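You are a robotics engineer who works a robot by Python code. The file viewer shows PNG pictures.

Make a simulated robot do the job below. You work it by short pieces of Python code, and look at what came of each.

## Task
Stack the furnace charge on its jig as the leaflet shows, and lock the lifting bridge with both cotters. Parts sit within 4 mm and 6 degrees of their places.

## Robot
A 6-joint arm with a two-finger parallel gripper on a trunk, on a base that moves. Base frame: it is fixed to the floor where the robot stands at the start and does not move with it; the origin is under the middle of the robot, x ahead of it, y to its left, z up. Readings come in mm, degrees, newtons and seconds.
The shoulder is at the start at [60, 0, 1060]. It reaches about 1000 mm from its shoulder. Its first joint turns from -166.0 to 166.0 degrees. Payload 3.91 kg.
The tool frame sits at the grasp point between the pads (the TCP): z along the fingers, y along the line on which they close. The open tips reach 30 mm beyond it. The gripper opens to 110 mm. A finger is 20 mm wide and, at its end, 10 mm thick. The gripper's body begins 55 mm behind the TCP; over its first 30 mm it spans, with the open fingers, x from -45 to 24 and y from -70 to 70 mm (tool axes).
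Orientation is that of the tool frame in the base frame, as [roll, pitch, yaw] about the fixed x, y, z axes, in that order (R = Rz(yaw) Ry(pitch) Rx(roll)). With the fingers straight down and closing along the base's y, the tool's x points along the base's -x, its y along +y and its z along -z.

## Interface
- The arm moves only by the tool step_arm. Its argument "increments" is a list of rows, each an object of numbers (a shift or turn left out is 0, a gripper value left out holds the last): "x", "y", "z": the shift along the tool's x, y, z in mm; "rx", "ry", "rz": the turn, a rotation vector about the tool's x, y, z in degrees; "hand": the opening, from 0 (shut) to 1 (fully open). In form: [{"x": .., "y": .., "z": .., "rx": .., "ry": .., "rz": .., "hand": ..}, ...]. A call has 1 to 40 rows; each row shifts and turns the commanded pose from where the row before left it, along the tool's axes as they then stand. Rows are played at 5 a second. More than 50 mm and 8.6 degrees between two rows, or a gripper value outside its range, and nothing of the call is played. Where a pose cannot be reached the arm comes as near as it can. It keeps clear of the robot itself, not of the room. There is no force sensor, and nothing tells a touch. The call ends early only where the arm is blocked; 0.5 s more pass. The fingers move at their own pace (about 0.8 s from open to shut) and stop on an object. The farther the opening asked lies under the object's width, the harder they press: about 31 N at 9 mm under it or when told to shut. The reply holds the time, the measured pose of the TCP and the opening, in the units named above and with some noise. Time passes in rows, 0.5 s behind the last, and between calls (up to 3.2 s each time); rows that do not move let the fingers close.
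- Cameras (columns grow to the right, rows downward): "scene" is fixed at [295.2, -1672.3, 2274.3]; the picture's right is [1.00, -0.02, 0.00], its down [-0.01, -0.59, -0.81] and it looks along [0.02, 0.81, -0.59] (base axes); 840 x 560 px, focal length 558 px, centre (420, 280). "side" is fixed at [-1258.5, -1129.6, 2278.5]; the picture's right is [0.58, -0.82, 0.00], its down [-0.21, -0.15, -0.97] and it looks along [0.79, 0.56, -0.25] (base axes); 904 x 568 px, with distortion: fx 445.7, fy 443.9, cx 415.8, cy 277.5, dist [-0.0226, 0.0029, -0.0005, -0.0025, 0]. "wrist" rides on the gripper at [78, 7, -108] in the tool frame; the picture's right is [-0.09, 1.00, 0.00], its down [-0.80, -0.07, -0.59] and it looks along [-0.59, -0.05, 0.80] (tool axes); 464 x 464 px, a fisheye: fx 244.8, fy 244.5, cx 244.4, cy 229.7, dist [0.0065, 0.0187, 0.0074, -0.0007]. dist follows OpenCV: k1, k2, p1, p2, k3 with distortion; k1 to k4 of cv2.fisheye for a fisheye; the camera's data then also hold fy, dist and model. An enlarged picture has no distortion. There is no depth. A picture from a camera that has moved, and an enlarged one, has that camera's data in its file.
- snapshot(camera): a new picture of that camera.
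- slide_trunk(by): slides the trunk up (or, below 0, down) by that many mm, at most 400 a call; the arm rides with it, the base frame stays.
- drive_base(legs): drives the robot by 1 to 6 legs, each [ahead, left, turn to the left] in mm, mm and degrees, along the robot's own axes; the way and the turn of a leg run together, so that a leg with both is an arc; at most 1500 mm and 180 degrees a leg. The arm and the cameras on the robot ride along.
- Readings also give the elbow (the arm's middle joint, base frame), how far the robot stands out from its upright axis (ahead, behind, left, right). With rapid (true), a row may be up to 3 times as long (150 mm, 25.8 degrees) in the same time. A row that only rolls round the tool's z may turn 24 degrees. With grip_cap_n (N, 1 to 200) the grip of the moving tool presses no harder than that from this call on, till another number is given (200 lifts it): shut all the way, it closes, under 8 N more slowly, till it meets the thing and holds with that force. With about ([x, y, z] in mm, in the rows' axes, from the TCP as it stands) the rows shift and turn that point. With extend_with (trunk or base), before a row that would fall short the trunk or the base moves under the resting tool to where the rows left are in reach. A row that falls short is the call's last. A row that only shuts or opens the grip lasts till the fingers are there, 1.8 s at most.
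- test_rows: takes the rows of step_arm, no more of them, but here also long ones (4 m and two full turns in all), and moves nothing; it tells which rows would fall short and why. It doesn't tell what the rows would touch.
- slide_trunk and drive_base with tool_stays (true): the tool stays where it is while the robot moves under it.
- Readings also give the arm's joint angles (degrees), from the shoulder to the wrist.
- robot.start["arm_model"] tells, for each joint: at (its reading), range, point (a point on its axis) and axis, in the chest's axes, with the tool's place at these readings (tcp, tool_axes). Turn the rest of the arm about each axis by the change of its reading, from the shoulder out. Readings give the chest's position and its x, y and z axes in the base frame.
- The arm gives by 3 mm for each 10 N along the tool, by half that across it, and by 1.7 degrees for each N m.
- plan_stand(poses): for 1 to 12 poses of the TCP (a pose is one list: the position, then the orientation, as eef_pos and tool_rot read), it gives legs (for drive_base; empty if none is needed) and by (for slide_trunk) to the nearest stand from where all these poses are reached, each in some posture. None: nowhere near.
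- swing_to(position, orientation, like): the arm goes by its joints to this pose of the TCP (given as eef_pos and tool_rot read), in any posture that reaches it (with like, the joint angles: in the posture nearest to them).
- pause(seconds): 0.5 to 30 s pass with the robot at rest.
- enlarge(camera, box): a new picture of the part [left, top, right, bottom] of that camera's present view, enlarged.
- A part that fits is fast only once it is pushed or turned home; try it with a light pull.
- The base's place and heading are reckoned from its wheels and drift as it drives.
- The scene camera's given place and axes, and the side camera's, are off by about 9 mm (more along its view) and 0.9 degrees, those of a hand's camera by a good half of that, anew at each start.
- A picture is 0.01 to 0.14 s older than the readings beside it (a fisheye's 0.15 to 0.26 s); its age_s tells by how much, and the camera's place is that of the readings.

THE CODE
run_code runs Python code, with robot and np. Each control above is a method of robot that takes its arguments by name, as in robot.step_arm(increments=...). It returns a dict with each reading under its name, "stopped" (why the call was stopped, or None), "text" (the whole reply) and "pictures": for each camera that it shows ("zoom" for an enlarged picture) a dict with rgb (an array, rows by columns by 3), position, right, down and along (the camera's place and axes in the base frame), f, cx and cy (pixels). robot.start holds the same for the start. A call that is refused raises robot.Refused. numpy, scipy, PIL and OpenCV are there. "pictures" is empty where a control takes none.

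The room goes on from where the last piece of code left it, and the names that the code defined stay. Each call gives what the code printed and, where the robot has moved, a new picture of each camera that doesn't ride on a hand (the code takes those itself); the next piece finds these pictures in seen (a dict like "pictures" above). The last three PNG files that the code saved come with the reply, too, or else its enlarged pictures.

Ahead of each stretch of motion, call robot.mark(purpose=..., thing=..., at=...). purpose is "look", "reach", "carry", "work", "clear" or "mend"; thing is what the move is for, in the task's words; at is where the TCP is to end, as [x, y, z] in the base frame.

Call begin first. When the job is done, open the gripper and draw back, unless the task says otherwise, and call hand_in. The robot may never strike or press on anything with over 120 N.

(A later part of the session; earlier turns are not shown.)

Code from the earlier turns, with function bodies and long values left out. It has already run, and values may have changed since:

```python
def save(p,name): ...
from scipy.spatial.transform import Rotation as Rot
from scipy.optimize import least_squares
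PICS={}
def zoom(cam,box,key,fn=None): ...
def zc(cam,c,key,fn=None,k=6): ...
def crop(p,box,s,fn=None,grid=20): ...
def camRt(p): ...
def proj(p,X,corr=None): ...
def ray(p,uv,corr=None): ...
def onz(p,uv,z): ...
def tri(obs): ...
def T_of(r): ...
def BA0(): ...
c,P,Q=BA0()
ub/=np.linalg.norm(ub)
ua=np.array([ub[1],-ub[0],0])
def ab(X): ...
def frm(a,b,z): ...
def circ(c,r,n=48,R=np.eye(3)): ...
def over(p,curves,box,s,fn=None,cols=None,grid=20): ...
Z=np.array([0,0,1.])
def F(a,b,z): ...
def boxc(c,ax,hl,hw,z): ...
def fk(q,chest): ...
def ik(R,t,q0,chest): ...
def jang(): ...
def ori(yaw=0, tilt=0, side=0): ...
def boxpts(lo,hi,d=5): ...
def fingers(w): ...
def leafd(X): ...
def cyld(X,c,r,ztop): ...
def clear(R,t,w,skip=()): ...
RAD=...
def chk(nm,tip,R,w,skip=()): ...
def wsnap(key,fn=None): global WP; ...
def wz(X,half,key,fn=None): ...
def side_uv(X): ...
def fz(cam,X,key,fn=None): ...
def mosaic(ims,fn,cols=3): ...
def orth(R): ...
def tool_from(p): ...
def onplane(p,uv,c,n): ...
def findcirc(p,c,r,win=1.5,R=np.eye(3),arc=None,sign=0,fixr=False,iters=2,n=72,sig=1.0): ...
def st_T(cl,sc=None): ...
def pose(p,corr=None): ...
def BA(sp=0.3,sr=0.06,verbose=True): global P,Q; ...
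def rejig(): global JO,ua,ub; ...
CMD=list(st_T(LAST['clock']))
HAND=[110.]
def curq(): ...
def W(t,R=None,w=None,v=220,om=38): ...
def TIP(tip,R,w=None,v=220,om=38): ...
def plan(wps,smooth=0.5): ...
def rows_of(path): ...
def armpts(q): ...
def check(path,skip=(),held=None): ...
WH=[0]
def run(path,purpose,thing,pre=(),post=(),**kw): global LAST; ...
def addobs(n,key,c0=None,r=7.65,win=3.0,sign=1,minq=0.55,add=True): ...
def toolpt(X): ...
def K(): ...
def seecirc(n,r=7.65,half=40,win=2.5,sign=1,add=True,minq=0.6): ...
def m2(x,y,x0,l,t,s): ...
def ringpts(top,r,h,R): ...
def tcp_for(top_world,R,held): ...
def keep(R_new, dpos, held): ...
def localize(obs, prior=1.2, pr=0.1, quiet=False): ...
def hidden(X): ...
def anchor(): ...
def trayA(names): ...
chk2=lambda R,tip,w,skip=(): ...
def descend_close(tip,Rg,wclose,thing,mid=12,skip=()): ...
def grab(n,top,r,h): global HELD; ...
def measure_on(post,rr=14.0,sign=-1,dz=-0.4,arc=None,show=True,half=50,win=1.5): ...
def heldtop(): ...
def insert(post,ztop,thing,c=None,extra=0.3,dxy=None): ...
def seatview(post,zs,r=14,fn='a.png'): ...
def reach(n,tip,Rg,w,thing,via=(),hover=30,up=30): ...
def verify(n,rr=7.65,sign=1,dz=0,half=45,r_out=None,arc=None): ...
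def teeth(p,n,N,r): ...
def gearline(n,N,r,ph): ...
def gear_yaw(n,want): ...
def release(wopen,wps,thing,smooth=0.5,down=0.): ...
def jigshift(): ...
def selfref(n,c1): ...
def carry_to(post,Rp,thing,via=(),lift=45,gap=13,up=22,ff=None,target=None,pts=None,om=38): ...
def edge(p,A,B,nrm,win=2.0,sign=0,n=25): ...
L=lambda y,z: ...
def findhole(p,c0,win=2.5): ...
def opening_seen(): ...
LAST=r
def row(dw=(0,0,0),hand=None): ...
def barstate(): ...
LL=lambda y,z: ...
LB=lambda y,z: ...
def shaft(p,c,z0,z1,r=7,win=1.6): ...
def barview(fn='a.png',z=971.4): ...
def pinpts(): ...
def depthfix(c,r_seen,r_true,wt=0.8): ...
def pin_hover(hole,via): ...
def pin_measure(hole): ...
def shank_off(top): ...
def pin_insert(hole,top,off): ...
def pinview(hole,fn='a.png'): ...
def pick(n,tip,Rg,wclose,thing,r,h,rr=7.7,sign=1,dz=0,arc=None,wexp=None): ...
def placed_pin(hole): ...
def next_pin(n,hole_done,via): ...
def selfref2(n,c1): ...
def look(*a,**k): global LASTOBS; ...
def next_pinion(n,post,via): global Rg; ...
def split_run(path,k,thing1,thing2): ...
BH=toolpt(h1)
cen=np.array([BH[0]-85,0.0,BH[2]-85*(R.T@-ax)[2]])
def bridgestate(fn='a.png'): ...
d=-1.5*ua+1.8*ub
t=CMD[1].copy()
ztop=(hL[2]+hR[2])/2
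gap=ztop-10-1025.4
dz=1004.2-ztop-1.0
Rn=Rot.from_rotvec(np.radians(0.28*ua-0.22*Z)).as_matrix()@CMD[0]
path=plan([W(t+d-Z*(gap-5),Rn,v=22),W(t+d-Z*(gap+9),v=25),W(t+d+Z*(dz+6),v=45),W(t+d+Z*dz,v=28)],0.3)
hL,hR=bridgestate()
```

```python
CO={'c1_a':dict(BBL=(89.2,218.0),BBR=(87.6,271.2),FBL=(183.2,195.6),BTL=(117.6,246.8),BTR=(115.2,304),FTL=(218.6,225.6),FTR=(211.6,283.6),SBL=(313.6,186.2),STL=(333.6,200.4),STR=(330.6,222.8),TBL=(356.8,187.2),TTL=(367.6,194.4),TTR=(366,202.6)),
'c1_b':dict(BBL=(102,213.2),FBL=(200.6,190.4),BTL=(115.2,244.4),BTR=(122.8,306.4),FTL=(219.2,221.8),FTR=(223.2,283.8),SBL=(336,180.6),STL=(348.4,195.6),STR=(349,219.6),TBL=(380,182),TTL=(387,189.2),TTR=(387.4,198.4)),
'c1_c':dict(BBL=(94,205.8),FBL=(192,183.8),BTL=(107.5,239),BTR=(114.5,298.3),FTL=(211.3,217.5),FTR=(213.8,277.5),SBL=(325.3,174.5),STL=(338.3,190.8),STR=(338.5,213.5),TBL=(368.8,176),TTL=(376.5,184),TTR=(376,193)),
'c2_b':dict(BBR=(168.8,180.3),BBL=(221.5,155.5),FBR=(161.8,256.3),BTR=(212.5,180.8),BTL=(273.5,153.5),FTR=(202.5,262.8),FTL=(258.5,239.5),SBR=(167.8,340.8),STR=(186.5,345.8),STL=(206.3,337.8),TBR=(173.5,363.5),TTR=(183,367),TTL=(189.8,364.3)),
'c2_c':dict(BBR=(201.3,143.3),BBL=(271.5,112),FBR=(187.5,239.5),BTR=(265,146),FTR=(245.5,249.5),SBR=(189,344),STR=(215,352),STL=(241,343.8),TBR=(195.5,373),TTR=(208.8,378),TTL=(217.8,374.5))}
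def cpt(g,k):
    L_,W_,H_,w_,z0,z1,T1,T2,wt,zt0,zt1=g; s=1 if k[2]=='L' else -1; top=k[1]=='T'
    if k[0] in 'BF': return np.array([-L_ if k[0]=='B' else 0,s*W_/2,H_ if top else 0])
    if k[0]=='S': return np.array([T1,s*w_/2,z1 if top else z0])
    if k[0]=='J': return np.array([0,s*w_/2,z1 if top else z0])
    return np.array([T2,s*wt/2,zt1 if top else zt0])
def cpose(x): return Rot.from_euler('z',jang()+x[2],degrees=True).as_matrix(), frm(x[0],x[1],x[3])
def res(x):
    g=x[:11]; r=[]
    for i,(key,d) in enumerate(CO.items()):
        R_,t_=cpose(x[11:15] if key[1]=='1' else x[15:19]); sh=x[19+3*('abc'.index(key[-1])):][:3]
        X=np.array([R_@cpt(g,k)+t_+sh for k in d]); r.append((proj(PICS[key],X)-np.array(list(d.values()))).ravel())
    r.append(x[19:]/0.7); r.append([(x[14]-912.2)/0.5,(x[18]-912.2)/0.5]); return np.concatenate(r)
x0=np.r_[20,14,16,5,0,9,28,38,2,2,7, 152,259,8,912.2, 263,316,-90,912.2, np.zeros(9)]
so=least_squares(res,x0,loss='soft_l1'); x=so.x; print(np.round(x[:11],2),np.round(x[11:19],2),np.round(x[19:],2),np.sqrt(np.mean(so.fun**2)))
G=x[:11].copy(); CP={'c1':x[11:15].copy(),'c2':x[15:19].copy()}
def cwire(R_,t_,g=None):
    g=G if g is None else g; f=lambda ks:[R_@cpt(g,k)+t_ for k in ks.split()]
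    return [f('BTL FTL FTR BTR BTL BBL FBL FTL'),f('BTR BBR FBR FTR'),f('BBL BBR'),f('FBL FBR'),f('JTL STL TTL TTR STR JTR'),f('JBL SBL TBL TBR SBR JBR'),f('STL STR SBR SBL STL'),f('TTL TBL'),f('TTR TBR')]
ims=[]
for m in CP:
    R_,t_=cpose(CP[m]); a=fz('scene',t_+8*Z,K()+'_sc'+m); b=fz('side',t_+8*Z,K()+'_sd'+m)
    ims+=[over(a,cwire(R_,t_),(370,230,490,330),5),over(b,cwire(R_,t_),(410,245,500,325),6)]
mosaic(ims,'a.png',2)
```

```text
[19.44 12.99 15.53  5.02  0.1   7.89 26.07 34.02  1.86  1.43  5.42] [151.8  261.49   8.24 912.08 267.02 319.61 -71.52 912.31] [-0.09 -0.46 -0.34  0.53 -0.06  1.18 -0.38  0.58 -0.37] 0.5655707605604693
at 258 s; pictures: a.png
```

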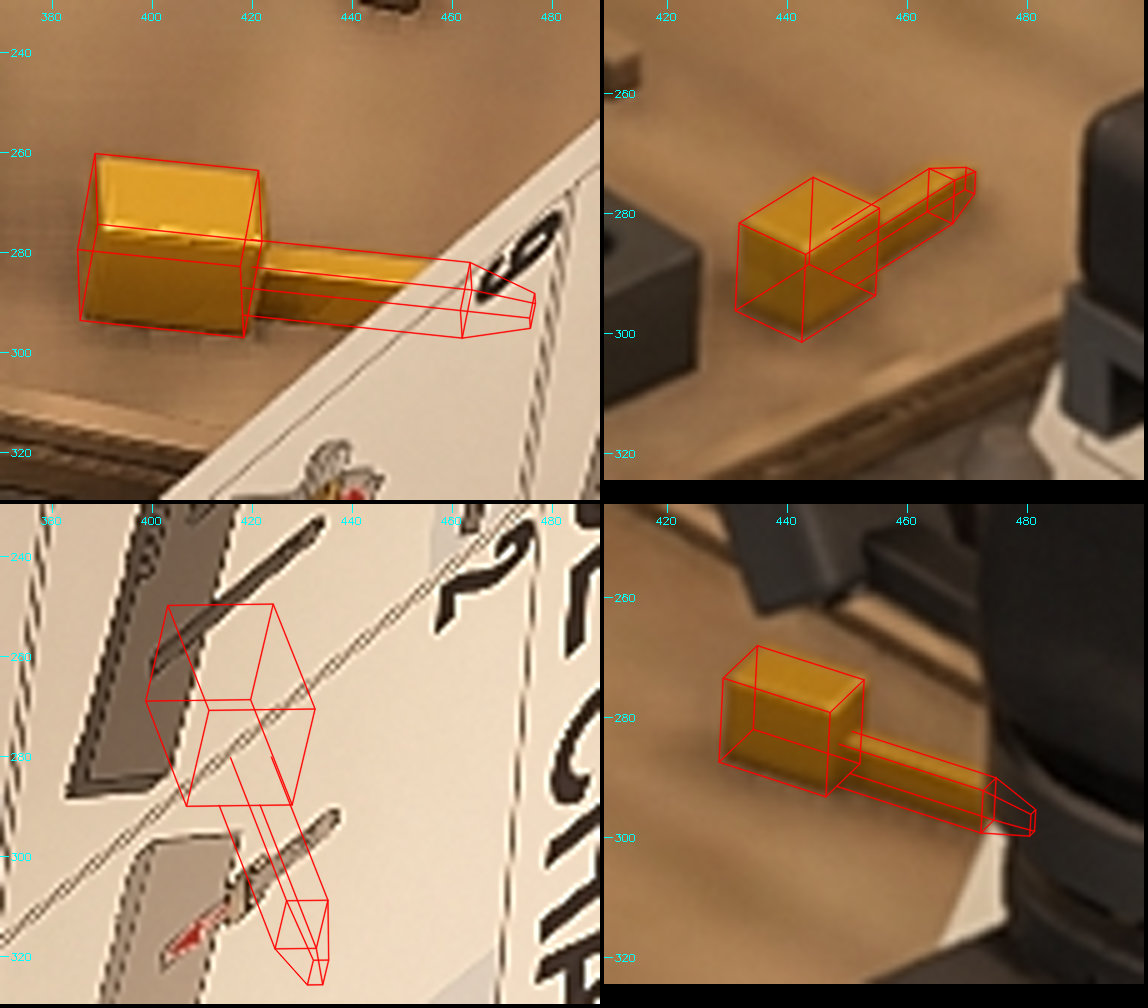

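```python
def slotwire(post,z0=1002.5,z1=1013.5,w=7.0):
    c=P[post]*[1,1,0]; d=np.sqrt(49-(w/2)**2); out=[]
    for s in(-1,1):
        an=np.linspace(-1,1,9)*np.arcsin(w/14)
        arc=lambda z:[c+s*7*np.cos(a_)*ua+7*np.sin(a_)*ub+z*Z for a_ in an]
        out.append(arc(z0)+arc(z1)[::-1]+arc(z0)[:1])
    return out
ims=[]
for k,post in(('slotL_a','postL'),('slotR_a','postR')):
    p=PICS[k]; print(k,p['clock'],ab(pose(p)[1]),p['f']); uv=proj(p,P[post]-14*Z); print(uv)
    bx=(int(max(0,uv[0]-110)),int(max(0,uv[1]-130)),int(min(464,uv[0]+110)),int(min(464,uv[1]+130)))
    ims.append(over(p,slotwire(post)[:1]+[circ(P[post],3.65),circ(P[post]-5*Z,7)],bx,4))
mosaic(ims,'a.png',2)
ks=[k for k in PICS if k.endswith('_sd') and k.startswith(('w244','w218','w231','w183','w204'))]; print(ks)
ims=[]
for k,post in(('w244.5_sd','postR'),('w204.6_sd','postL'),('w183.1_sd','postR'),('w180.0_sd','postR')):
    if k in PICS:
        p=PICS[k]; uv=proj(p,P[post]-14*Z); bx=(int(uv[0]-20),int(uv[1]-25),int(uv[0]+20),int(uv[1]+25))
        ims.append(over(p,slotwire(post)[:1]+[circ(P[post],3.65),circ(P[post]-5*Z,7)],bx,14,grid=10))
mosaic(ims,'b.png',3)
```

```text
slotL_a 98.8 [-115.54   88.01 1162.96] 1386.4
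[231.01 242.72]
slotR_a 126.7 [-126.1  -106.1  1153.74] 1369.3
[234.61 243.68]
['w204.6_sd', 'w218.4_sd', 'w231.8_sd', 'w244.5_sd']
at 258 s; pictures: a.png, b.png
```

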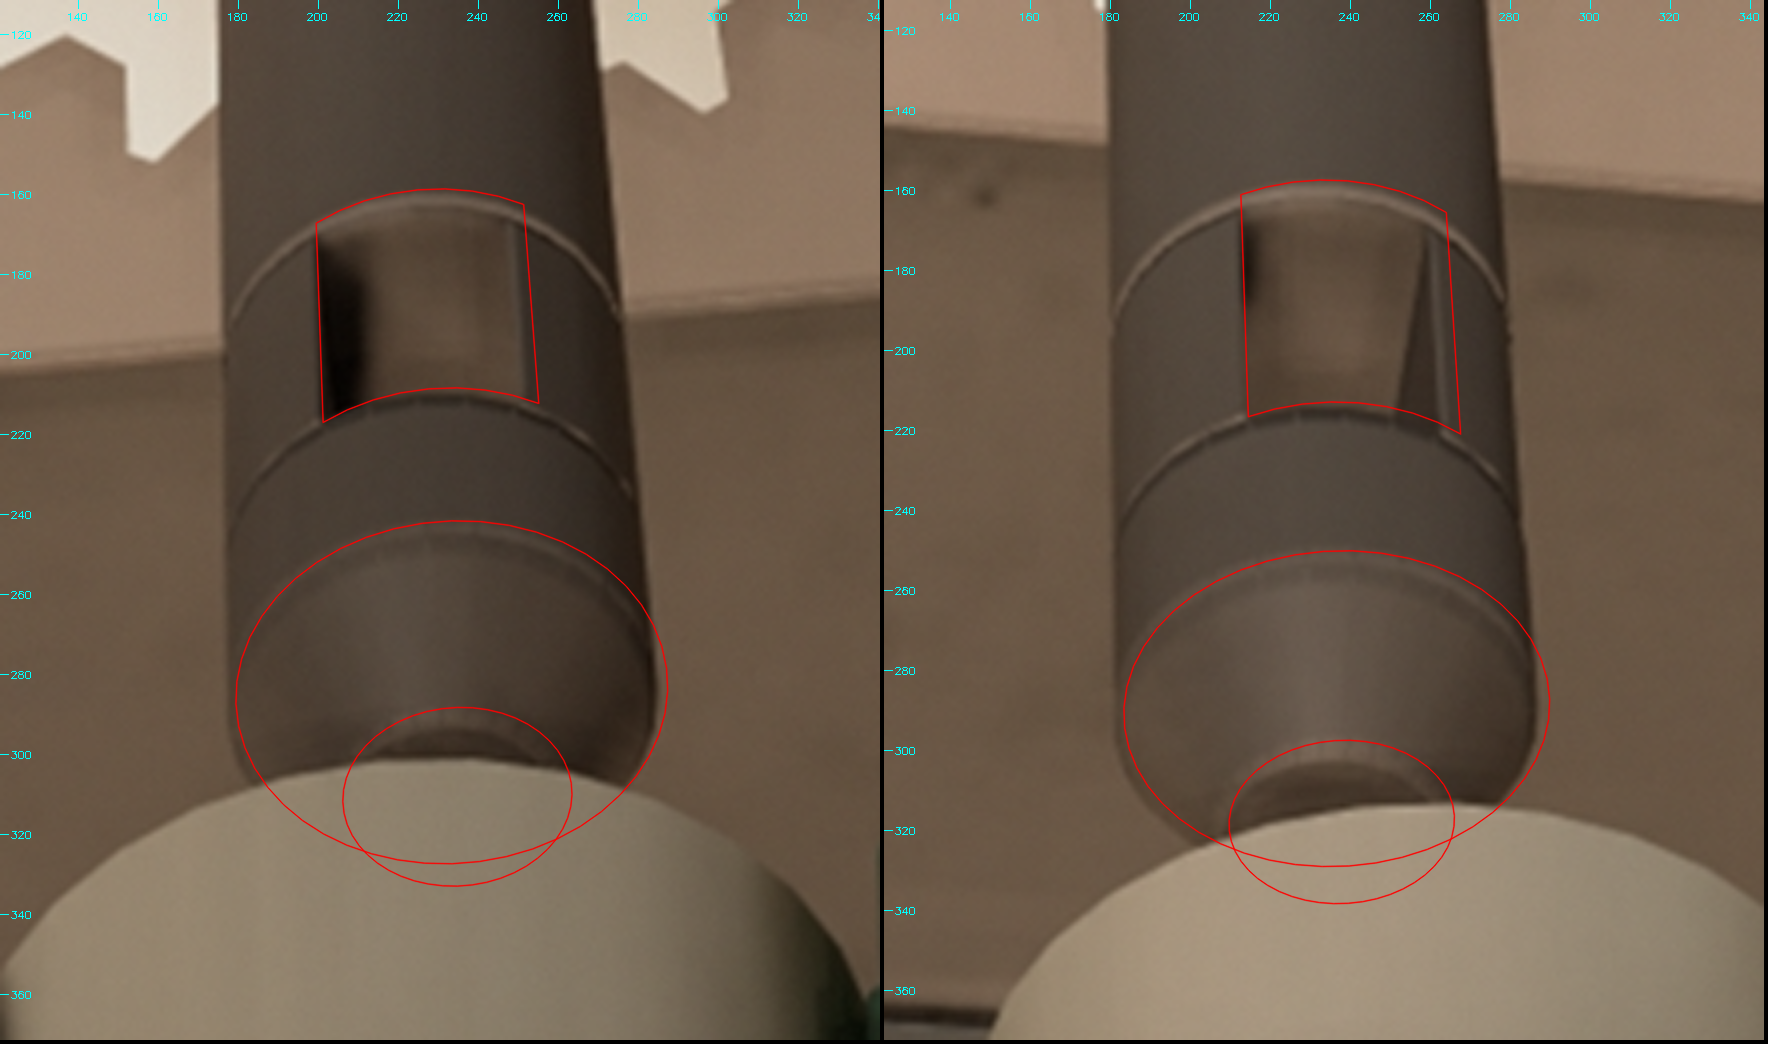

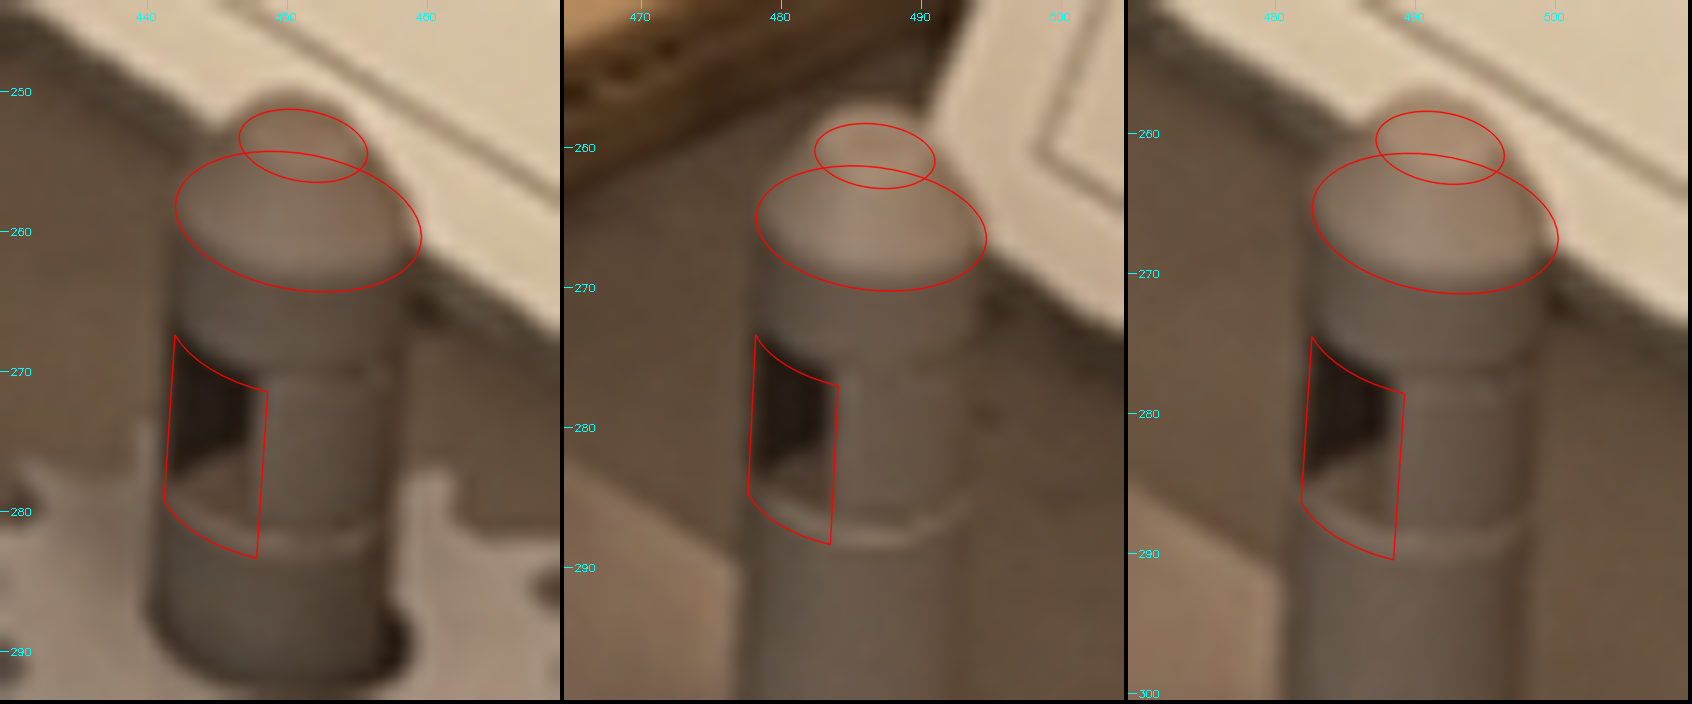

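```python
for k in ['c1_a','c1_b','c2_b']:
    p=PICS[k]; ims=[]
p=PICS['c1_b']
lines=[[frm(120,b_,916.2),frm(200,b_,916.2)] for b_ in(230,235,240,245)]
i1=over(p,lines,(0,0,464,464),2)
p=PICS['c2_b']
lines=[[frm(a_,260,916.2),frm(a_,380,916.2)] for a_ in(290,300,310)]
i2=over(p,lines,(0,0,464,464),2)
mosaic([i1,i2],'a.png',2)
def cgrasp(m,tilt,back=1.5,hz=7.0):
    R_,t_=cpose(CP[m]); return ori(CP[m][2],tilt), R_@np.array([-10-back,0,hz])+t_
for m,tl in(('c1',-12),('c1',-15),('c2',0),('c2',-5)):
    Rg_,tp=cgrasp(m,tl); print(m,tl,ab(tp)); chk2(Rg_,tp,28); chk2(Rg_,tp+50*Z,28); chk2(Rg_,tp-50*Rg_[:,2],28)
```

```text
c1 -12 [140.42 259.84 919.08]
rows 1 ikerr 0.0 q [-33.  49.  74.  -7.  46.  29.] {'leaf': 13.6, 'floor': 4.0}
rows 1 ikerr 0.0 q [-33.  45.  72.  -6.  52.  28.] {'leaf': 23.1}
rows 1 ikerr 0.0 q [-34.  44.  74.  -6.  51.  29.] {}
c1 -15 [140.42 259.84 919.08]
rows 1 ikerr 0.0 q [-34.  48.  77.  -9.  42.  31.] {'leaf': 13.8, 'floor': 3.5}
rows 1 ikerr 0.0 q [-34.  44.  74.  -8.  48.  30.] {'leaf': 23.3}
rows 1 ikerr 0.0 q [-34.  43.  77.  -9.  47.  31.] {}
c2 0 [263.37 330.51 919.31]
rows 1 ikerr 0.0 q [-31.  75.  17.  -0.  88. 102.] {'floor': 6.3}
rows 1 ikerr 0.0 q [-31.  73.  13.  -0.  94. 102.] {}
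rows 1 ikerr 0.0 q [-31.  73.  13.  -0.  94. 102.] {}
c2 -5 [263.37 330.51 919.31]
rows 1 ikerr 0.0 q [-33.  76.  16.  -5.  89. 104.] {'floor': 5.4}
rows 1 ikerr 0.0 q [-33.  75.  12.  -5.  95. 103.] {}
rows 1 ikerr 0.0 q [-33.  75.  11.  -5.  95. 104.] {}
at 258 s; pictures: a.png
```

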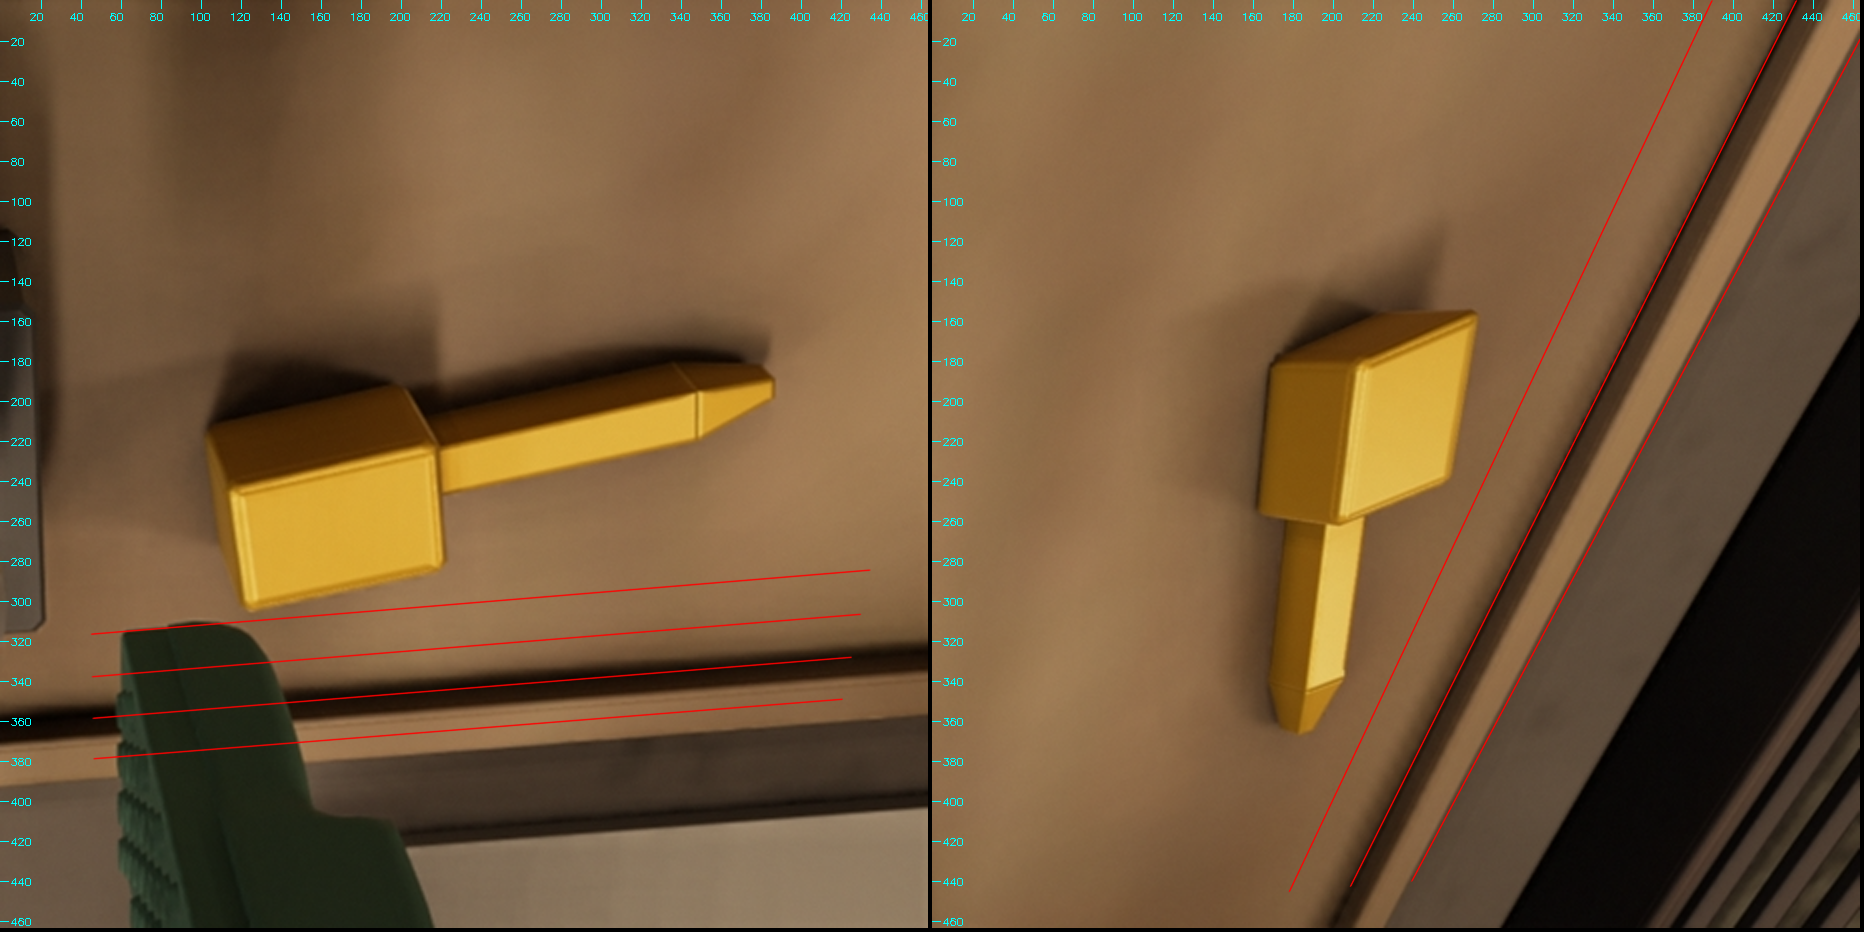

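```python
P['bridgeH']=np.r_[P['postM'][:2],1046.5]
for i,b_ in enumerate((-20,0,20)): P['hd%d'%i]=frm(0,b_,1046.5); RAD['hd%d'%i]=5
P['rackend']=frm(98,269.7,935); RAD['rackend']=20
Rg,tip=cgrasp('c1',-12)
t1=CMD[1].copy(); sv=(HAND[0],WH[0]); HAND[0]=66; WH[0]=0
wps=[W(t1+[0,0,50],v=170),W(t1+14*ub+[0,0,70]),TIP(frm(45,175,1055),ori(-35,-6),28),TIP(tip+[0,0,62]-14*ua+4*ub,Rg,28),TIP(tip+[0,0,26]-3*ua,Rg,v=90)]
path=plan(wps); check(path)
for R_,t_,w_ in path: print(np.round(ab(t_+30*R_[:,2])),round(w_),clear(R_,t_,w_))
print(robot.test_rows(increments=rows_of(path))['text'])
HAND[0],WH[0]=sv
```

```text
rows 20 ikerr 0.0 q [-33.  47.  73.  -7.  49.  29.] {'pnM': 14.9, 'hd2': 24.8, 'rackend': 11.2}
[  -1.    3. 1003.] 66 {'pnM': 14.9}
[  -1.    4. 1023.] 66 {}
[   0.   14. 1048.] 65 {}
[   4.   31. 1062.] 62 {}
[   9.   53. 1063.] 57 {'hd2': 24.8}
[  16.   74. 1062.] 52 {}
[  22.   95. 1060.] 47 {}
[  28.  116. 1059.] 42 {}
[  34.  137. 1057.] 37 {}
[  41.  158. 1055.] 32 {}
[  50.  177. 1049.] 29 {}
[  62.  194. 1039.] 28 {}
[  76.  209. 1027.] 28 {}
[  90.  224. 1014.] 28 {}
[ 104.  239. 1001.] 28 {}
[117. 253. 988.] 28 {}
[127. 260. 974.] 28 {}
[133. 261. 959.] 28 {'rackend': 22.0}
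[136. 260. 949.] 28 {'rackend': 13.4}
[137. 260. 945.] 28 {'rackend': 11.2}
every row is in reach
at 258 s; pictures: scene, side
```

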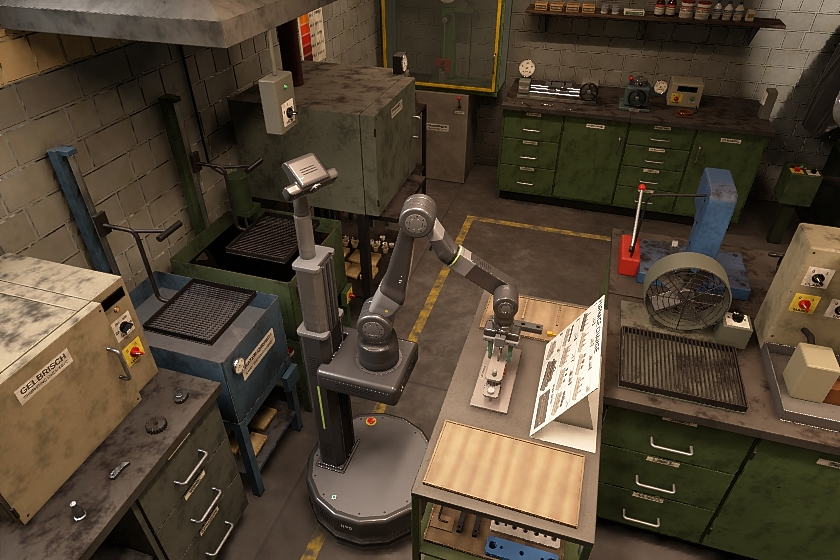

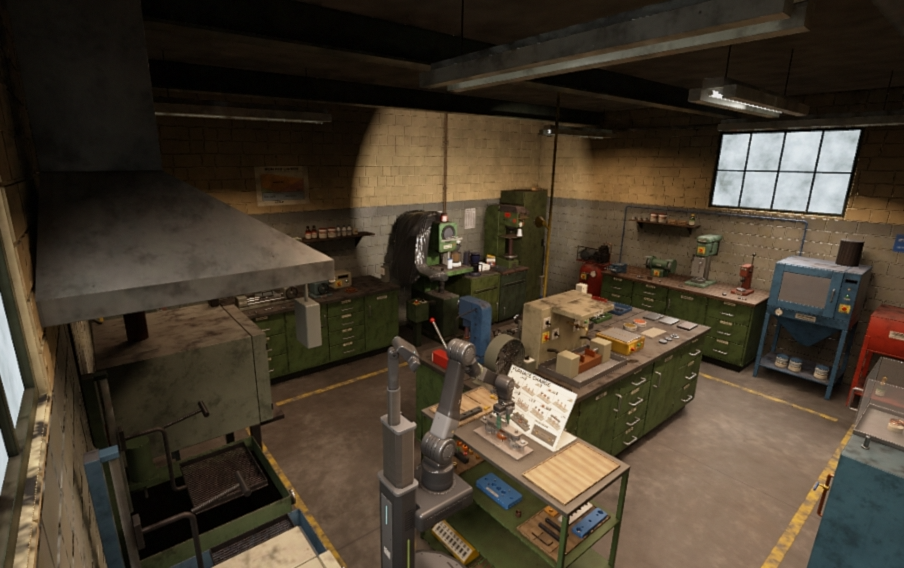

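```python
release(66,wps[:2],'lifting bridge',down=0.4); localize([],quiet=True); anchor()
a=fz('scene',frm(0,0,1000),K()+'_sc'); b=fz('side',frm(0,0,1000),K()+'_sd')
c=frm(0,0,1004.2); cs=[boxc(c,ub,106,25,1004.2),boxc(c,ub,106,25,994.2)]
mosaic([over(a,cs,(300,60,560,520),2),over(b,cs,(280,160,660,440),3)],'c.png')
path=plan(wps[2:]); check(path); run(path,'reach','cotter'); localize([]); anchor()
R_,t_=cpose(CP['c1']); p=wz(R_@[5,0,8]+t_,45,K()+'_c')
mosaic([WP,over(p,cwire(R_,t_),(0,0,464,464),2.5)],'a.png')
```

```text
rows 5 ikerr 0.0 q [-12.  20.  91.   0.  68. 101.] {'pnM': 14.0}
t 259.9 stopped None grip 65.9 | cam-cmd [-0.28 -2.05  0.48] [-0.    0.12  0.11] | read-cam (tool) [ 0.65 -2.12 -2.31] | trunk [-475.0, 65.0]
rows 18 ikerr 0.0 q [-33.  47.  73.  -7.  49.  29.] {'rackend': 11.2}
t 264.2 stopped None grip 27.5 | cam-cmd [ 1.57 -0.3  -2.72] [-0.23  0.02  0.01] | read-cam (tool) [ 1.3  -0.72 -0.48] | trunk [-475.0, 65.0]
localized [ 0.    0.    0.   -0.74 -0.23  0.1 ] n 0 rms 0 true-cmd [ 0.83 -0.53 -2.62]
at 264 s; pictures: scene, side, c.png, a.png
```

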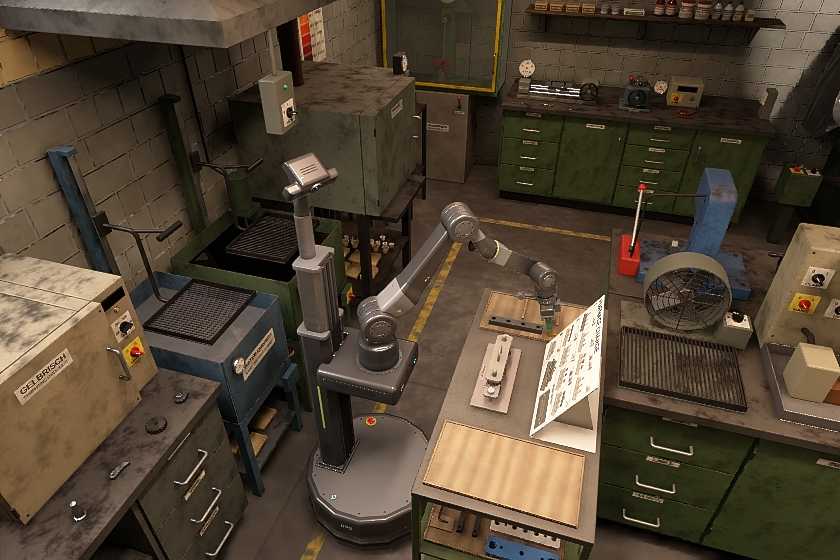

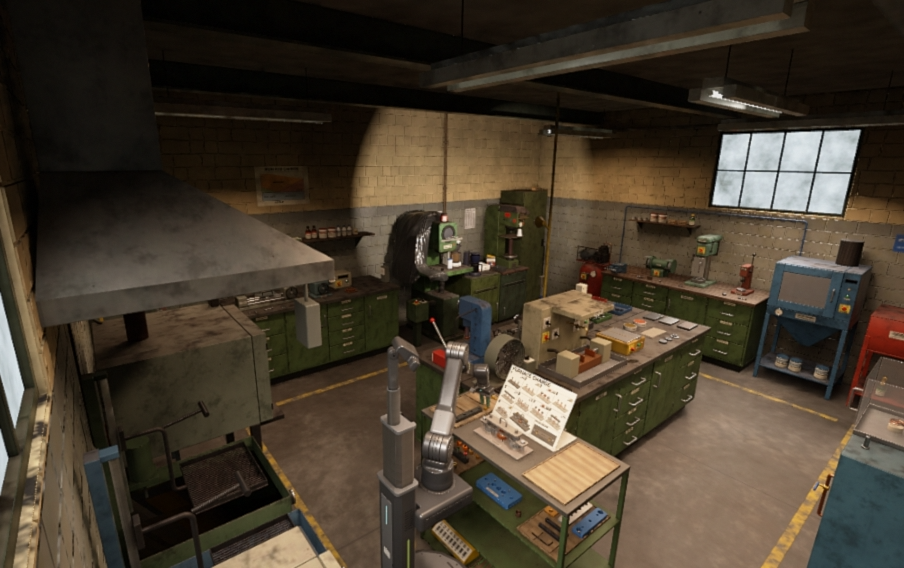

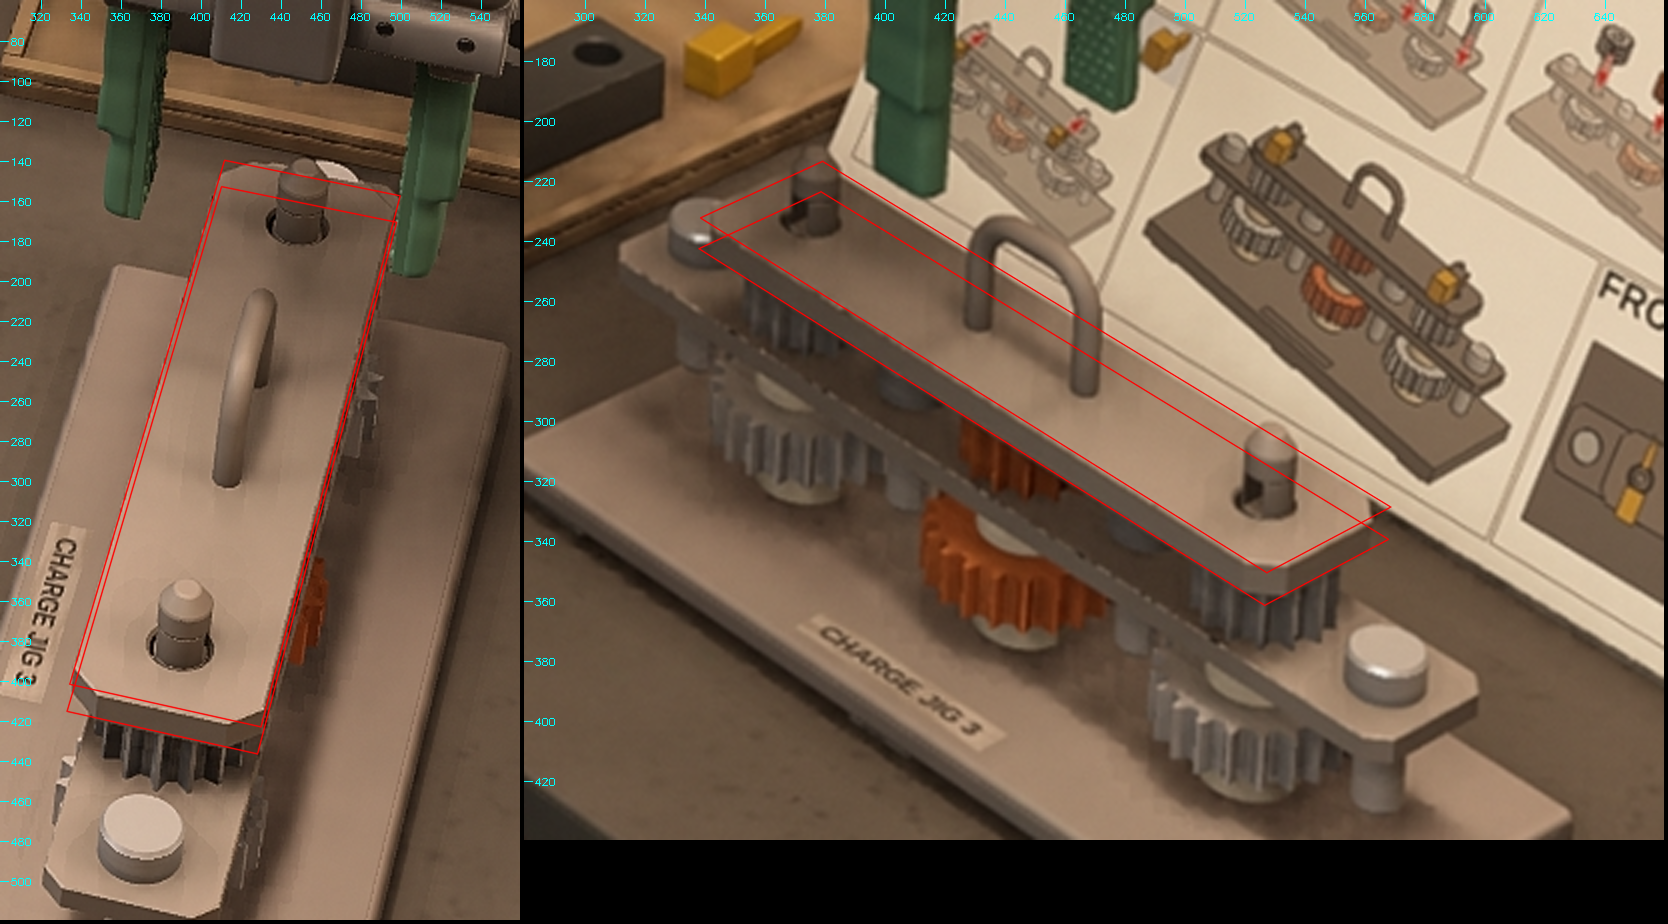

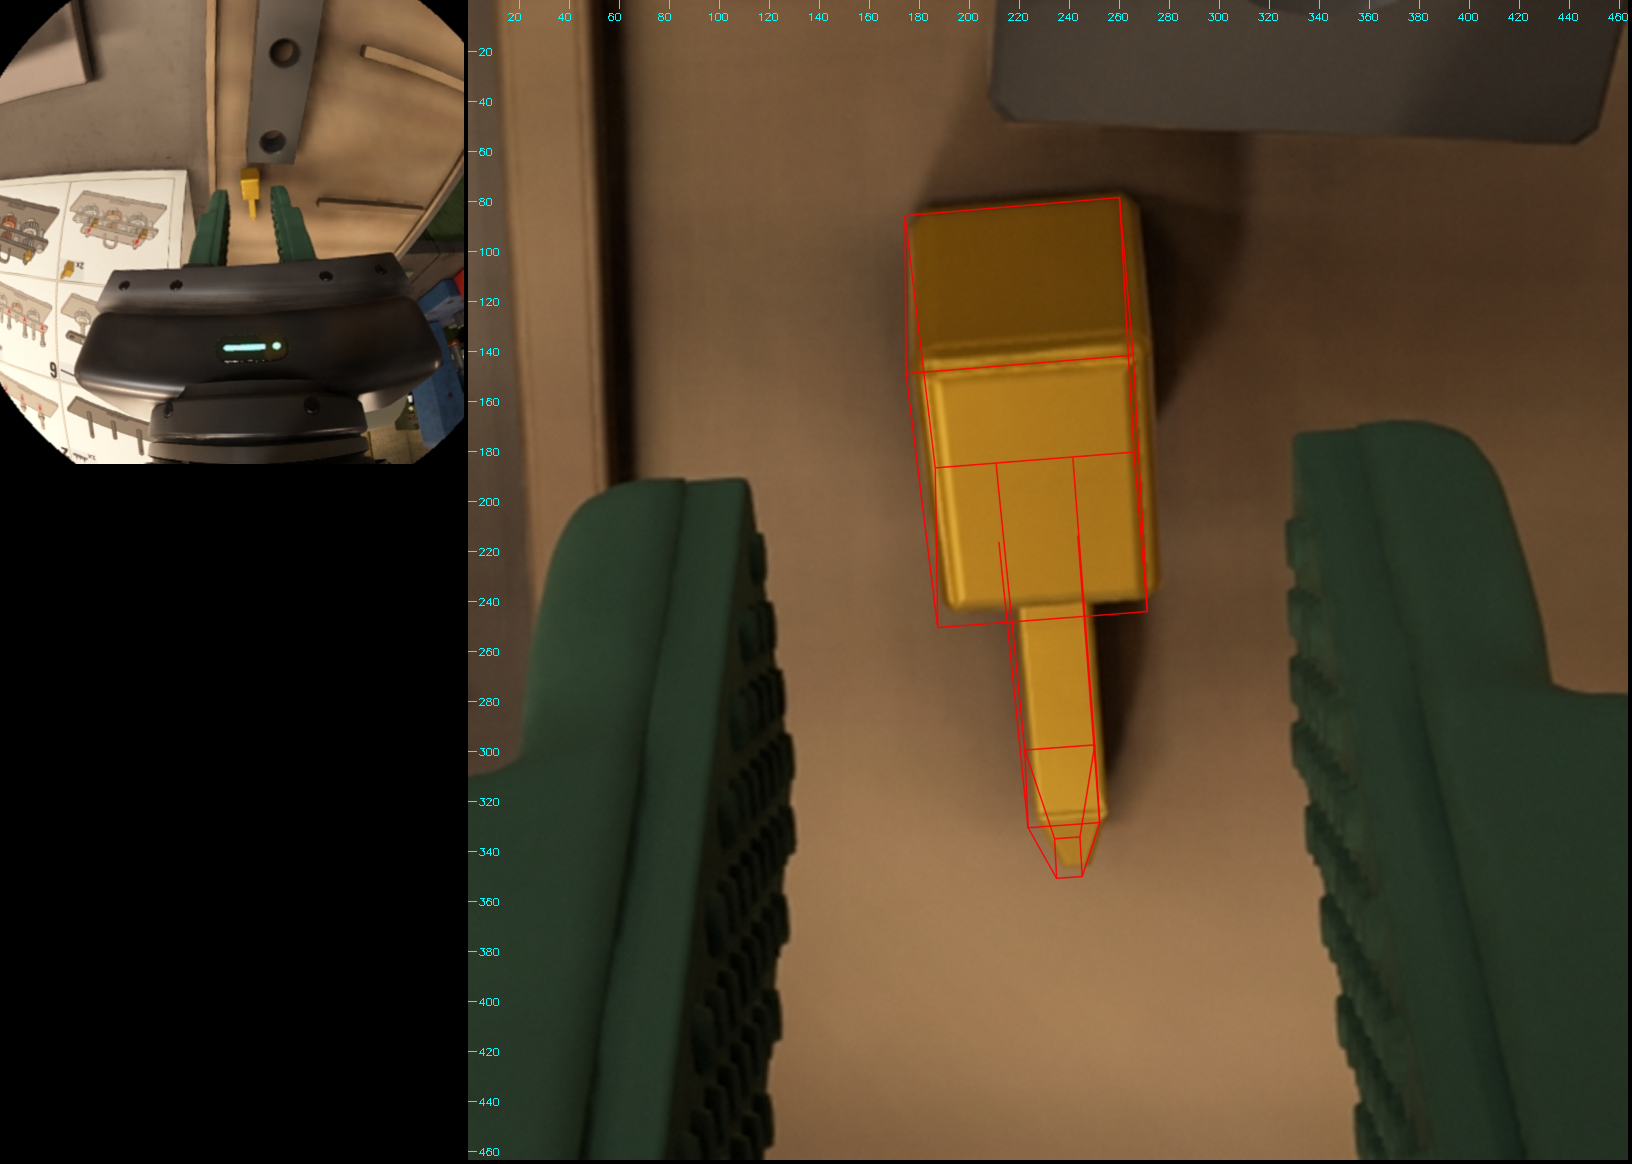

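```python
tip1=tip+0.4*ub-0.5*ua-0.3*Z
descend_close(tip1,Rg,4,'cotter',mid=10); localize([]); anchor()
R,t=st_T(LAST['clock']); print('tip',ab(t+30*R[:,2]))
p=wz(R_@[5,0,8]+t_,45,K()+'_c'); a=fz('scene',t_+8*Z,K()+'_sc'); b=fz('side',t_+8*Z,K()+'_sd')
h=LAST['grip_width']/2
tipl=[[R@np.array([x,s*y,30])+t for x,y in[(10,h),(-10,h),(-10,h+10),(10,h+10),(10,h)]] for s in(1,-1)]
mosaic([crop(p,(120,40,360,400),3.5,None,20),over(a,cwire(R_,t_)+tipl,(360,220,490,330),6)],'a.png')
```

```text
rows 4 ikerr 0.0 q [-33.  49.  74.  -7.  46.  29.] {'rackend': 6.3, 'floor': 3.7, 'leaf': 23.8}
t 266.0 stopped None grip 13.1 | cam-cmd [-2.02  0.36  1.37] [-0.18  0.08 -0.  ] | read-cam (tool) [-1.75  0.28 -0.56] | trunk [-475.0, 65.0]
localized [ 0.    0.    0.    0.81 -0.    0.46] n 0 rms 0 true-cmd [-1.21  0.36  1.82]
tip [138.65 260.09 920.59]
at 266 s; pictures: scene, side, a.png
```

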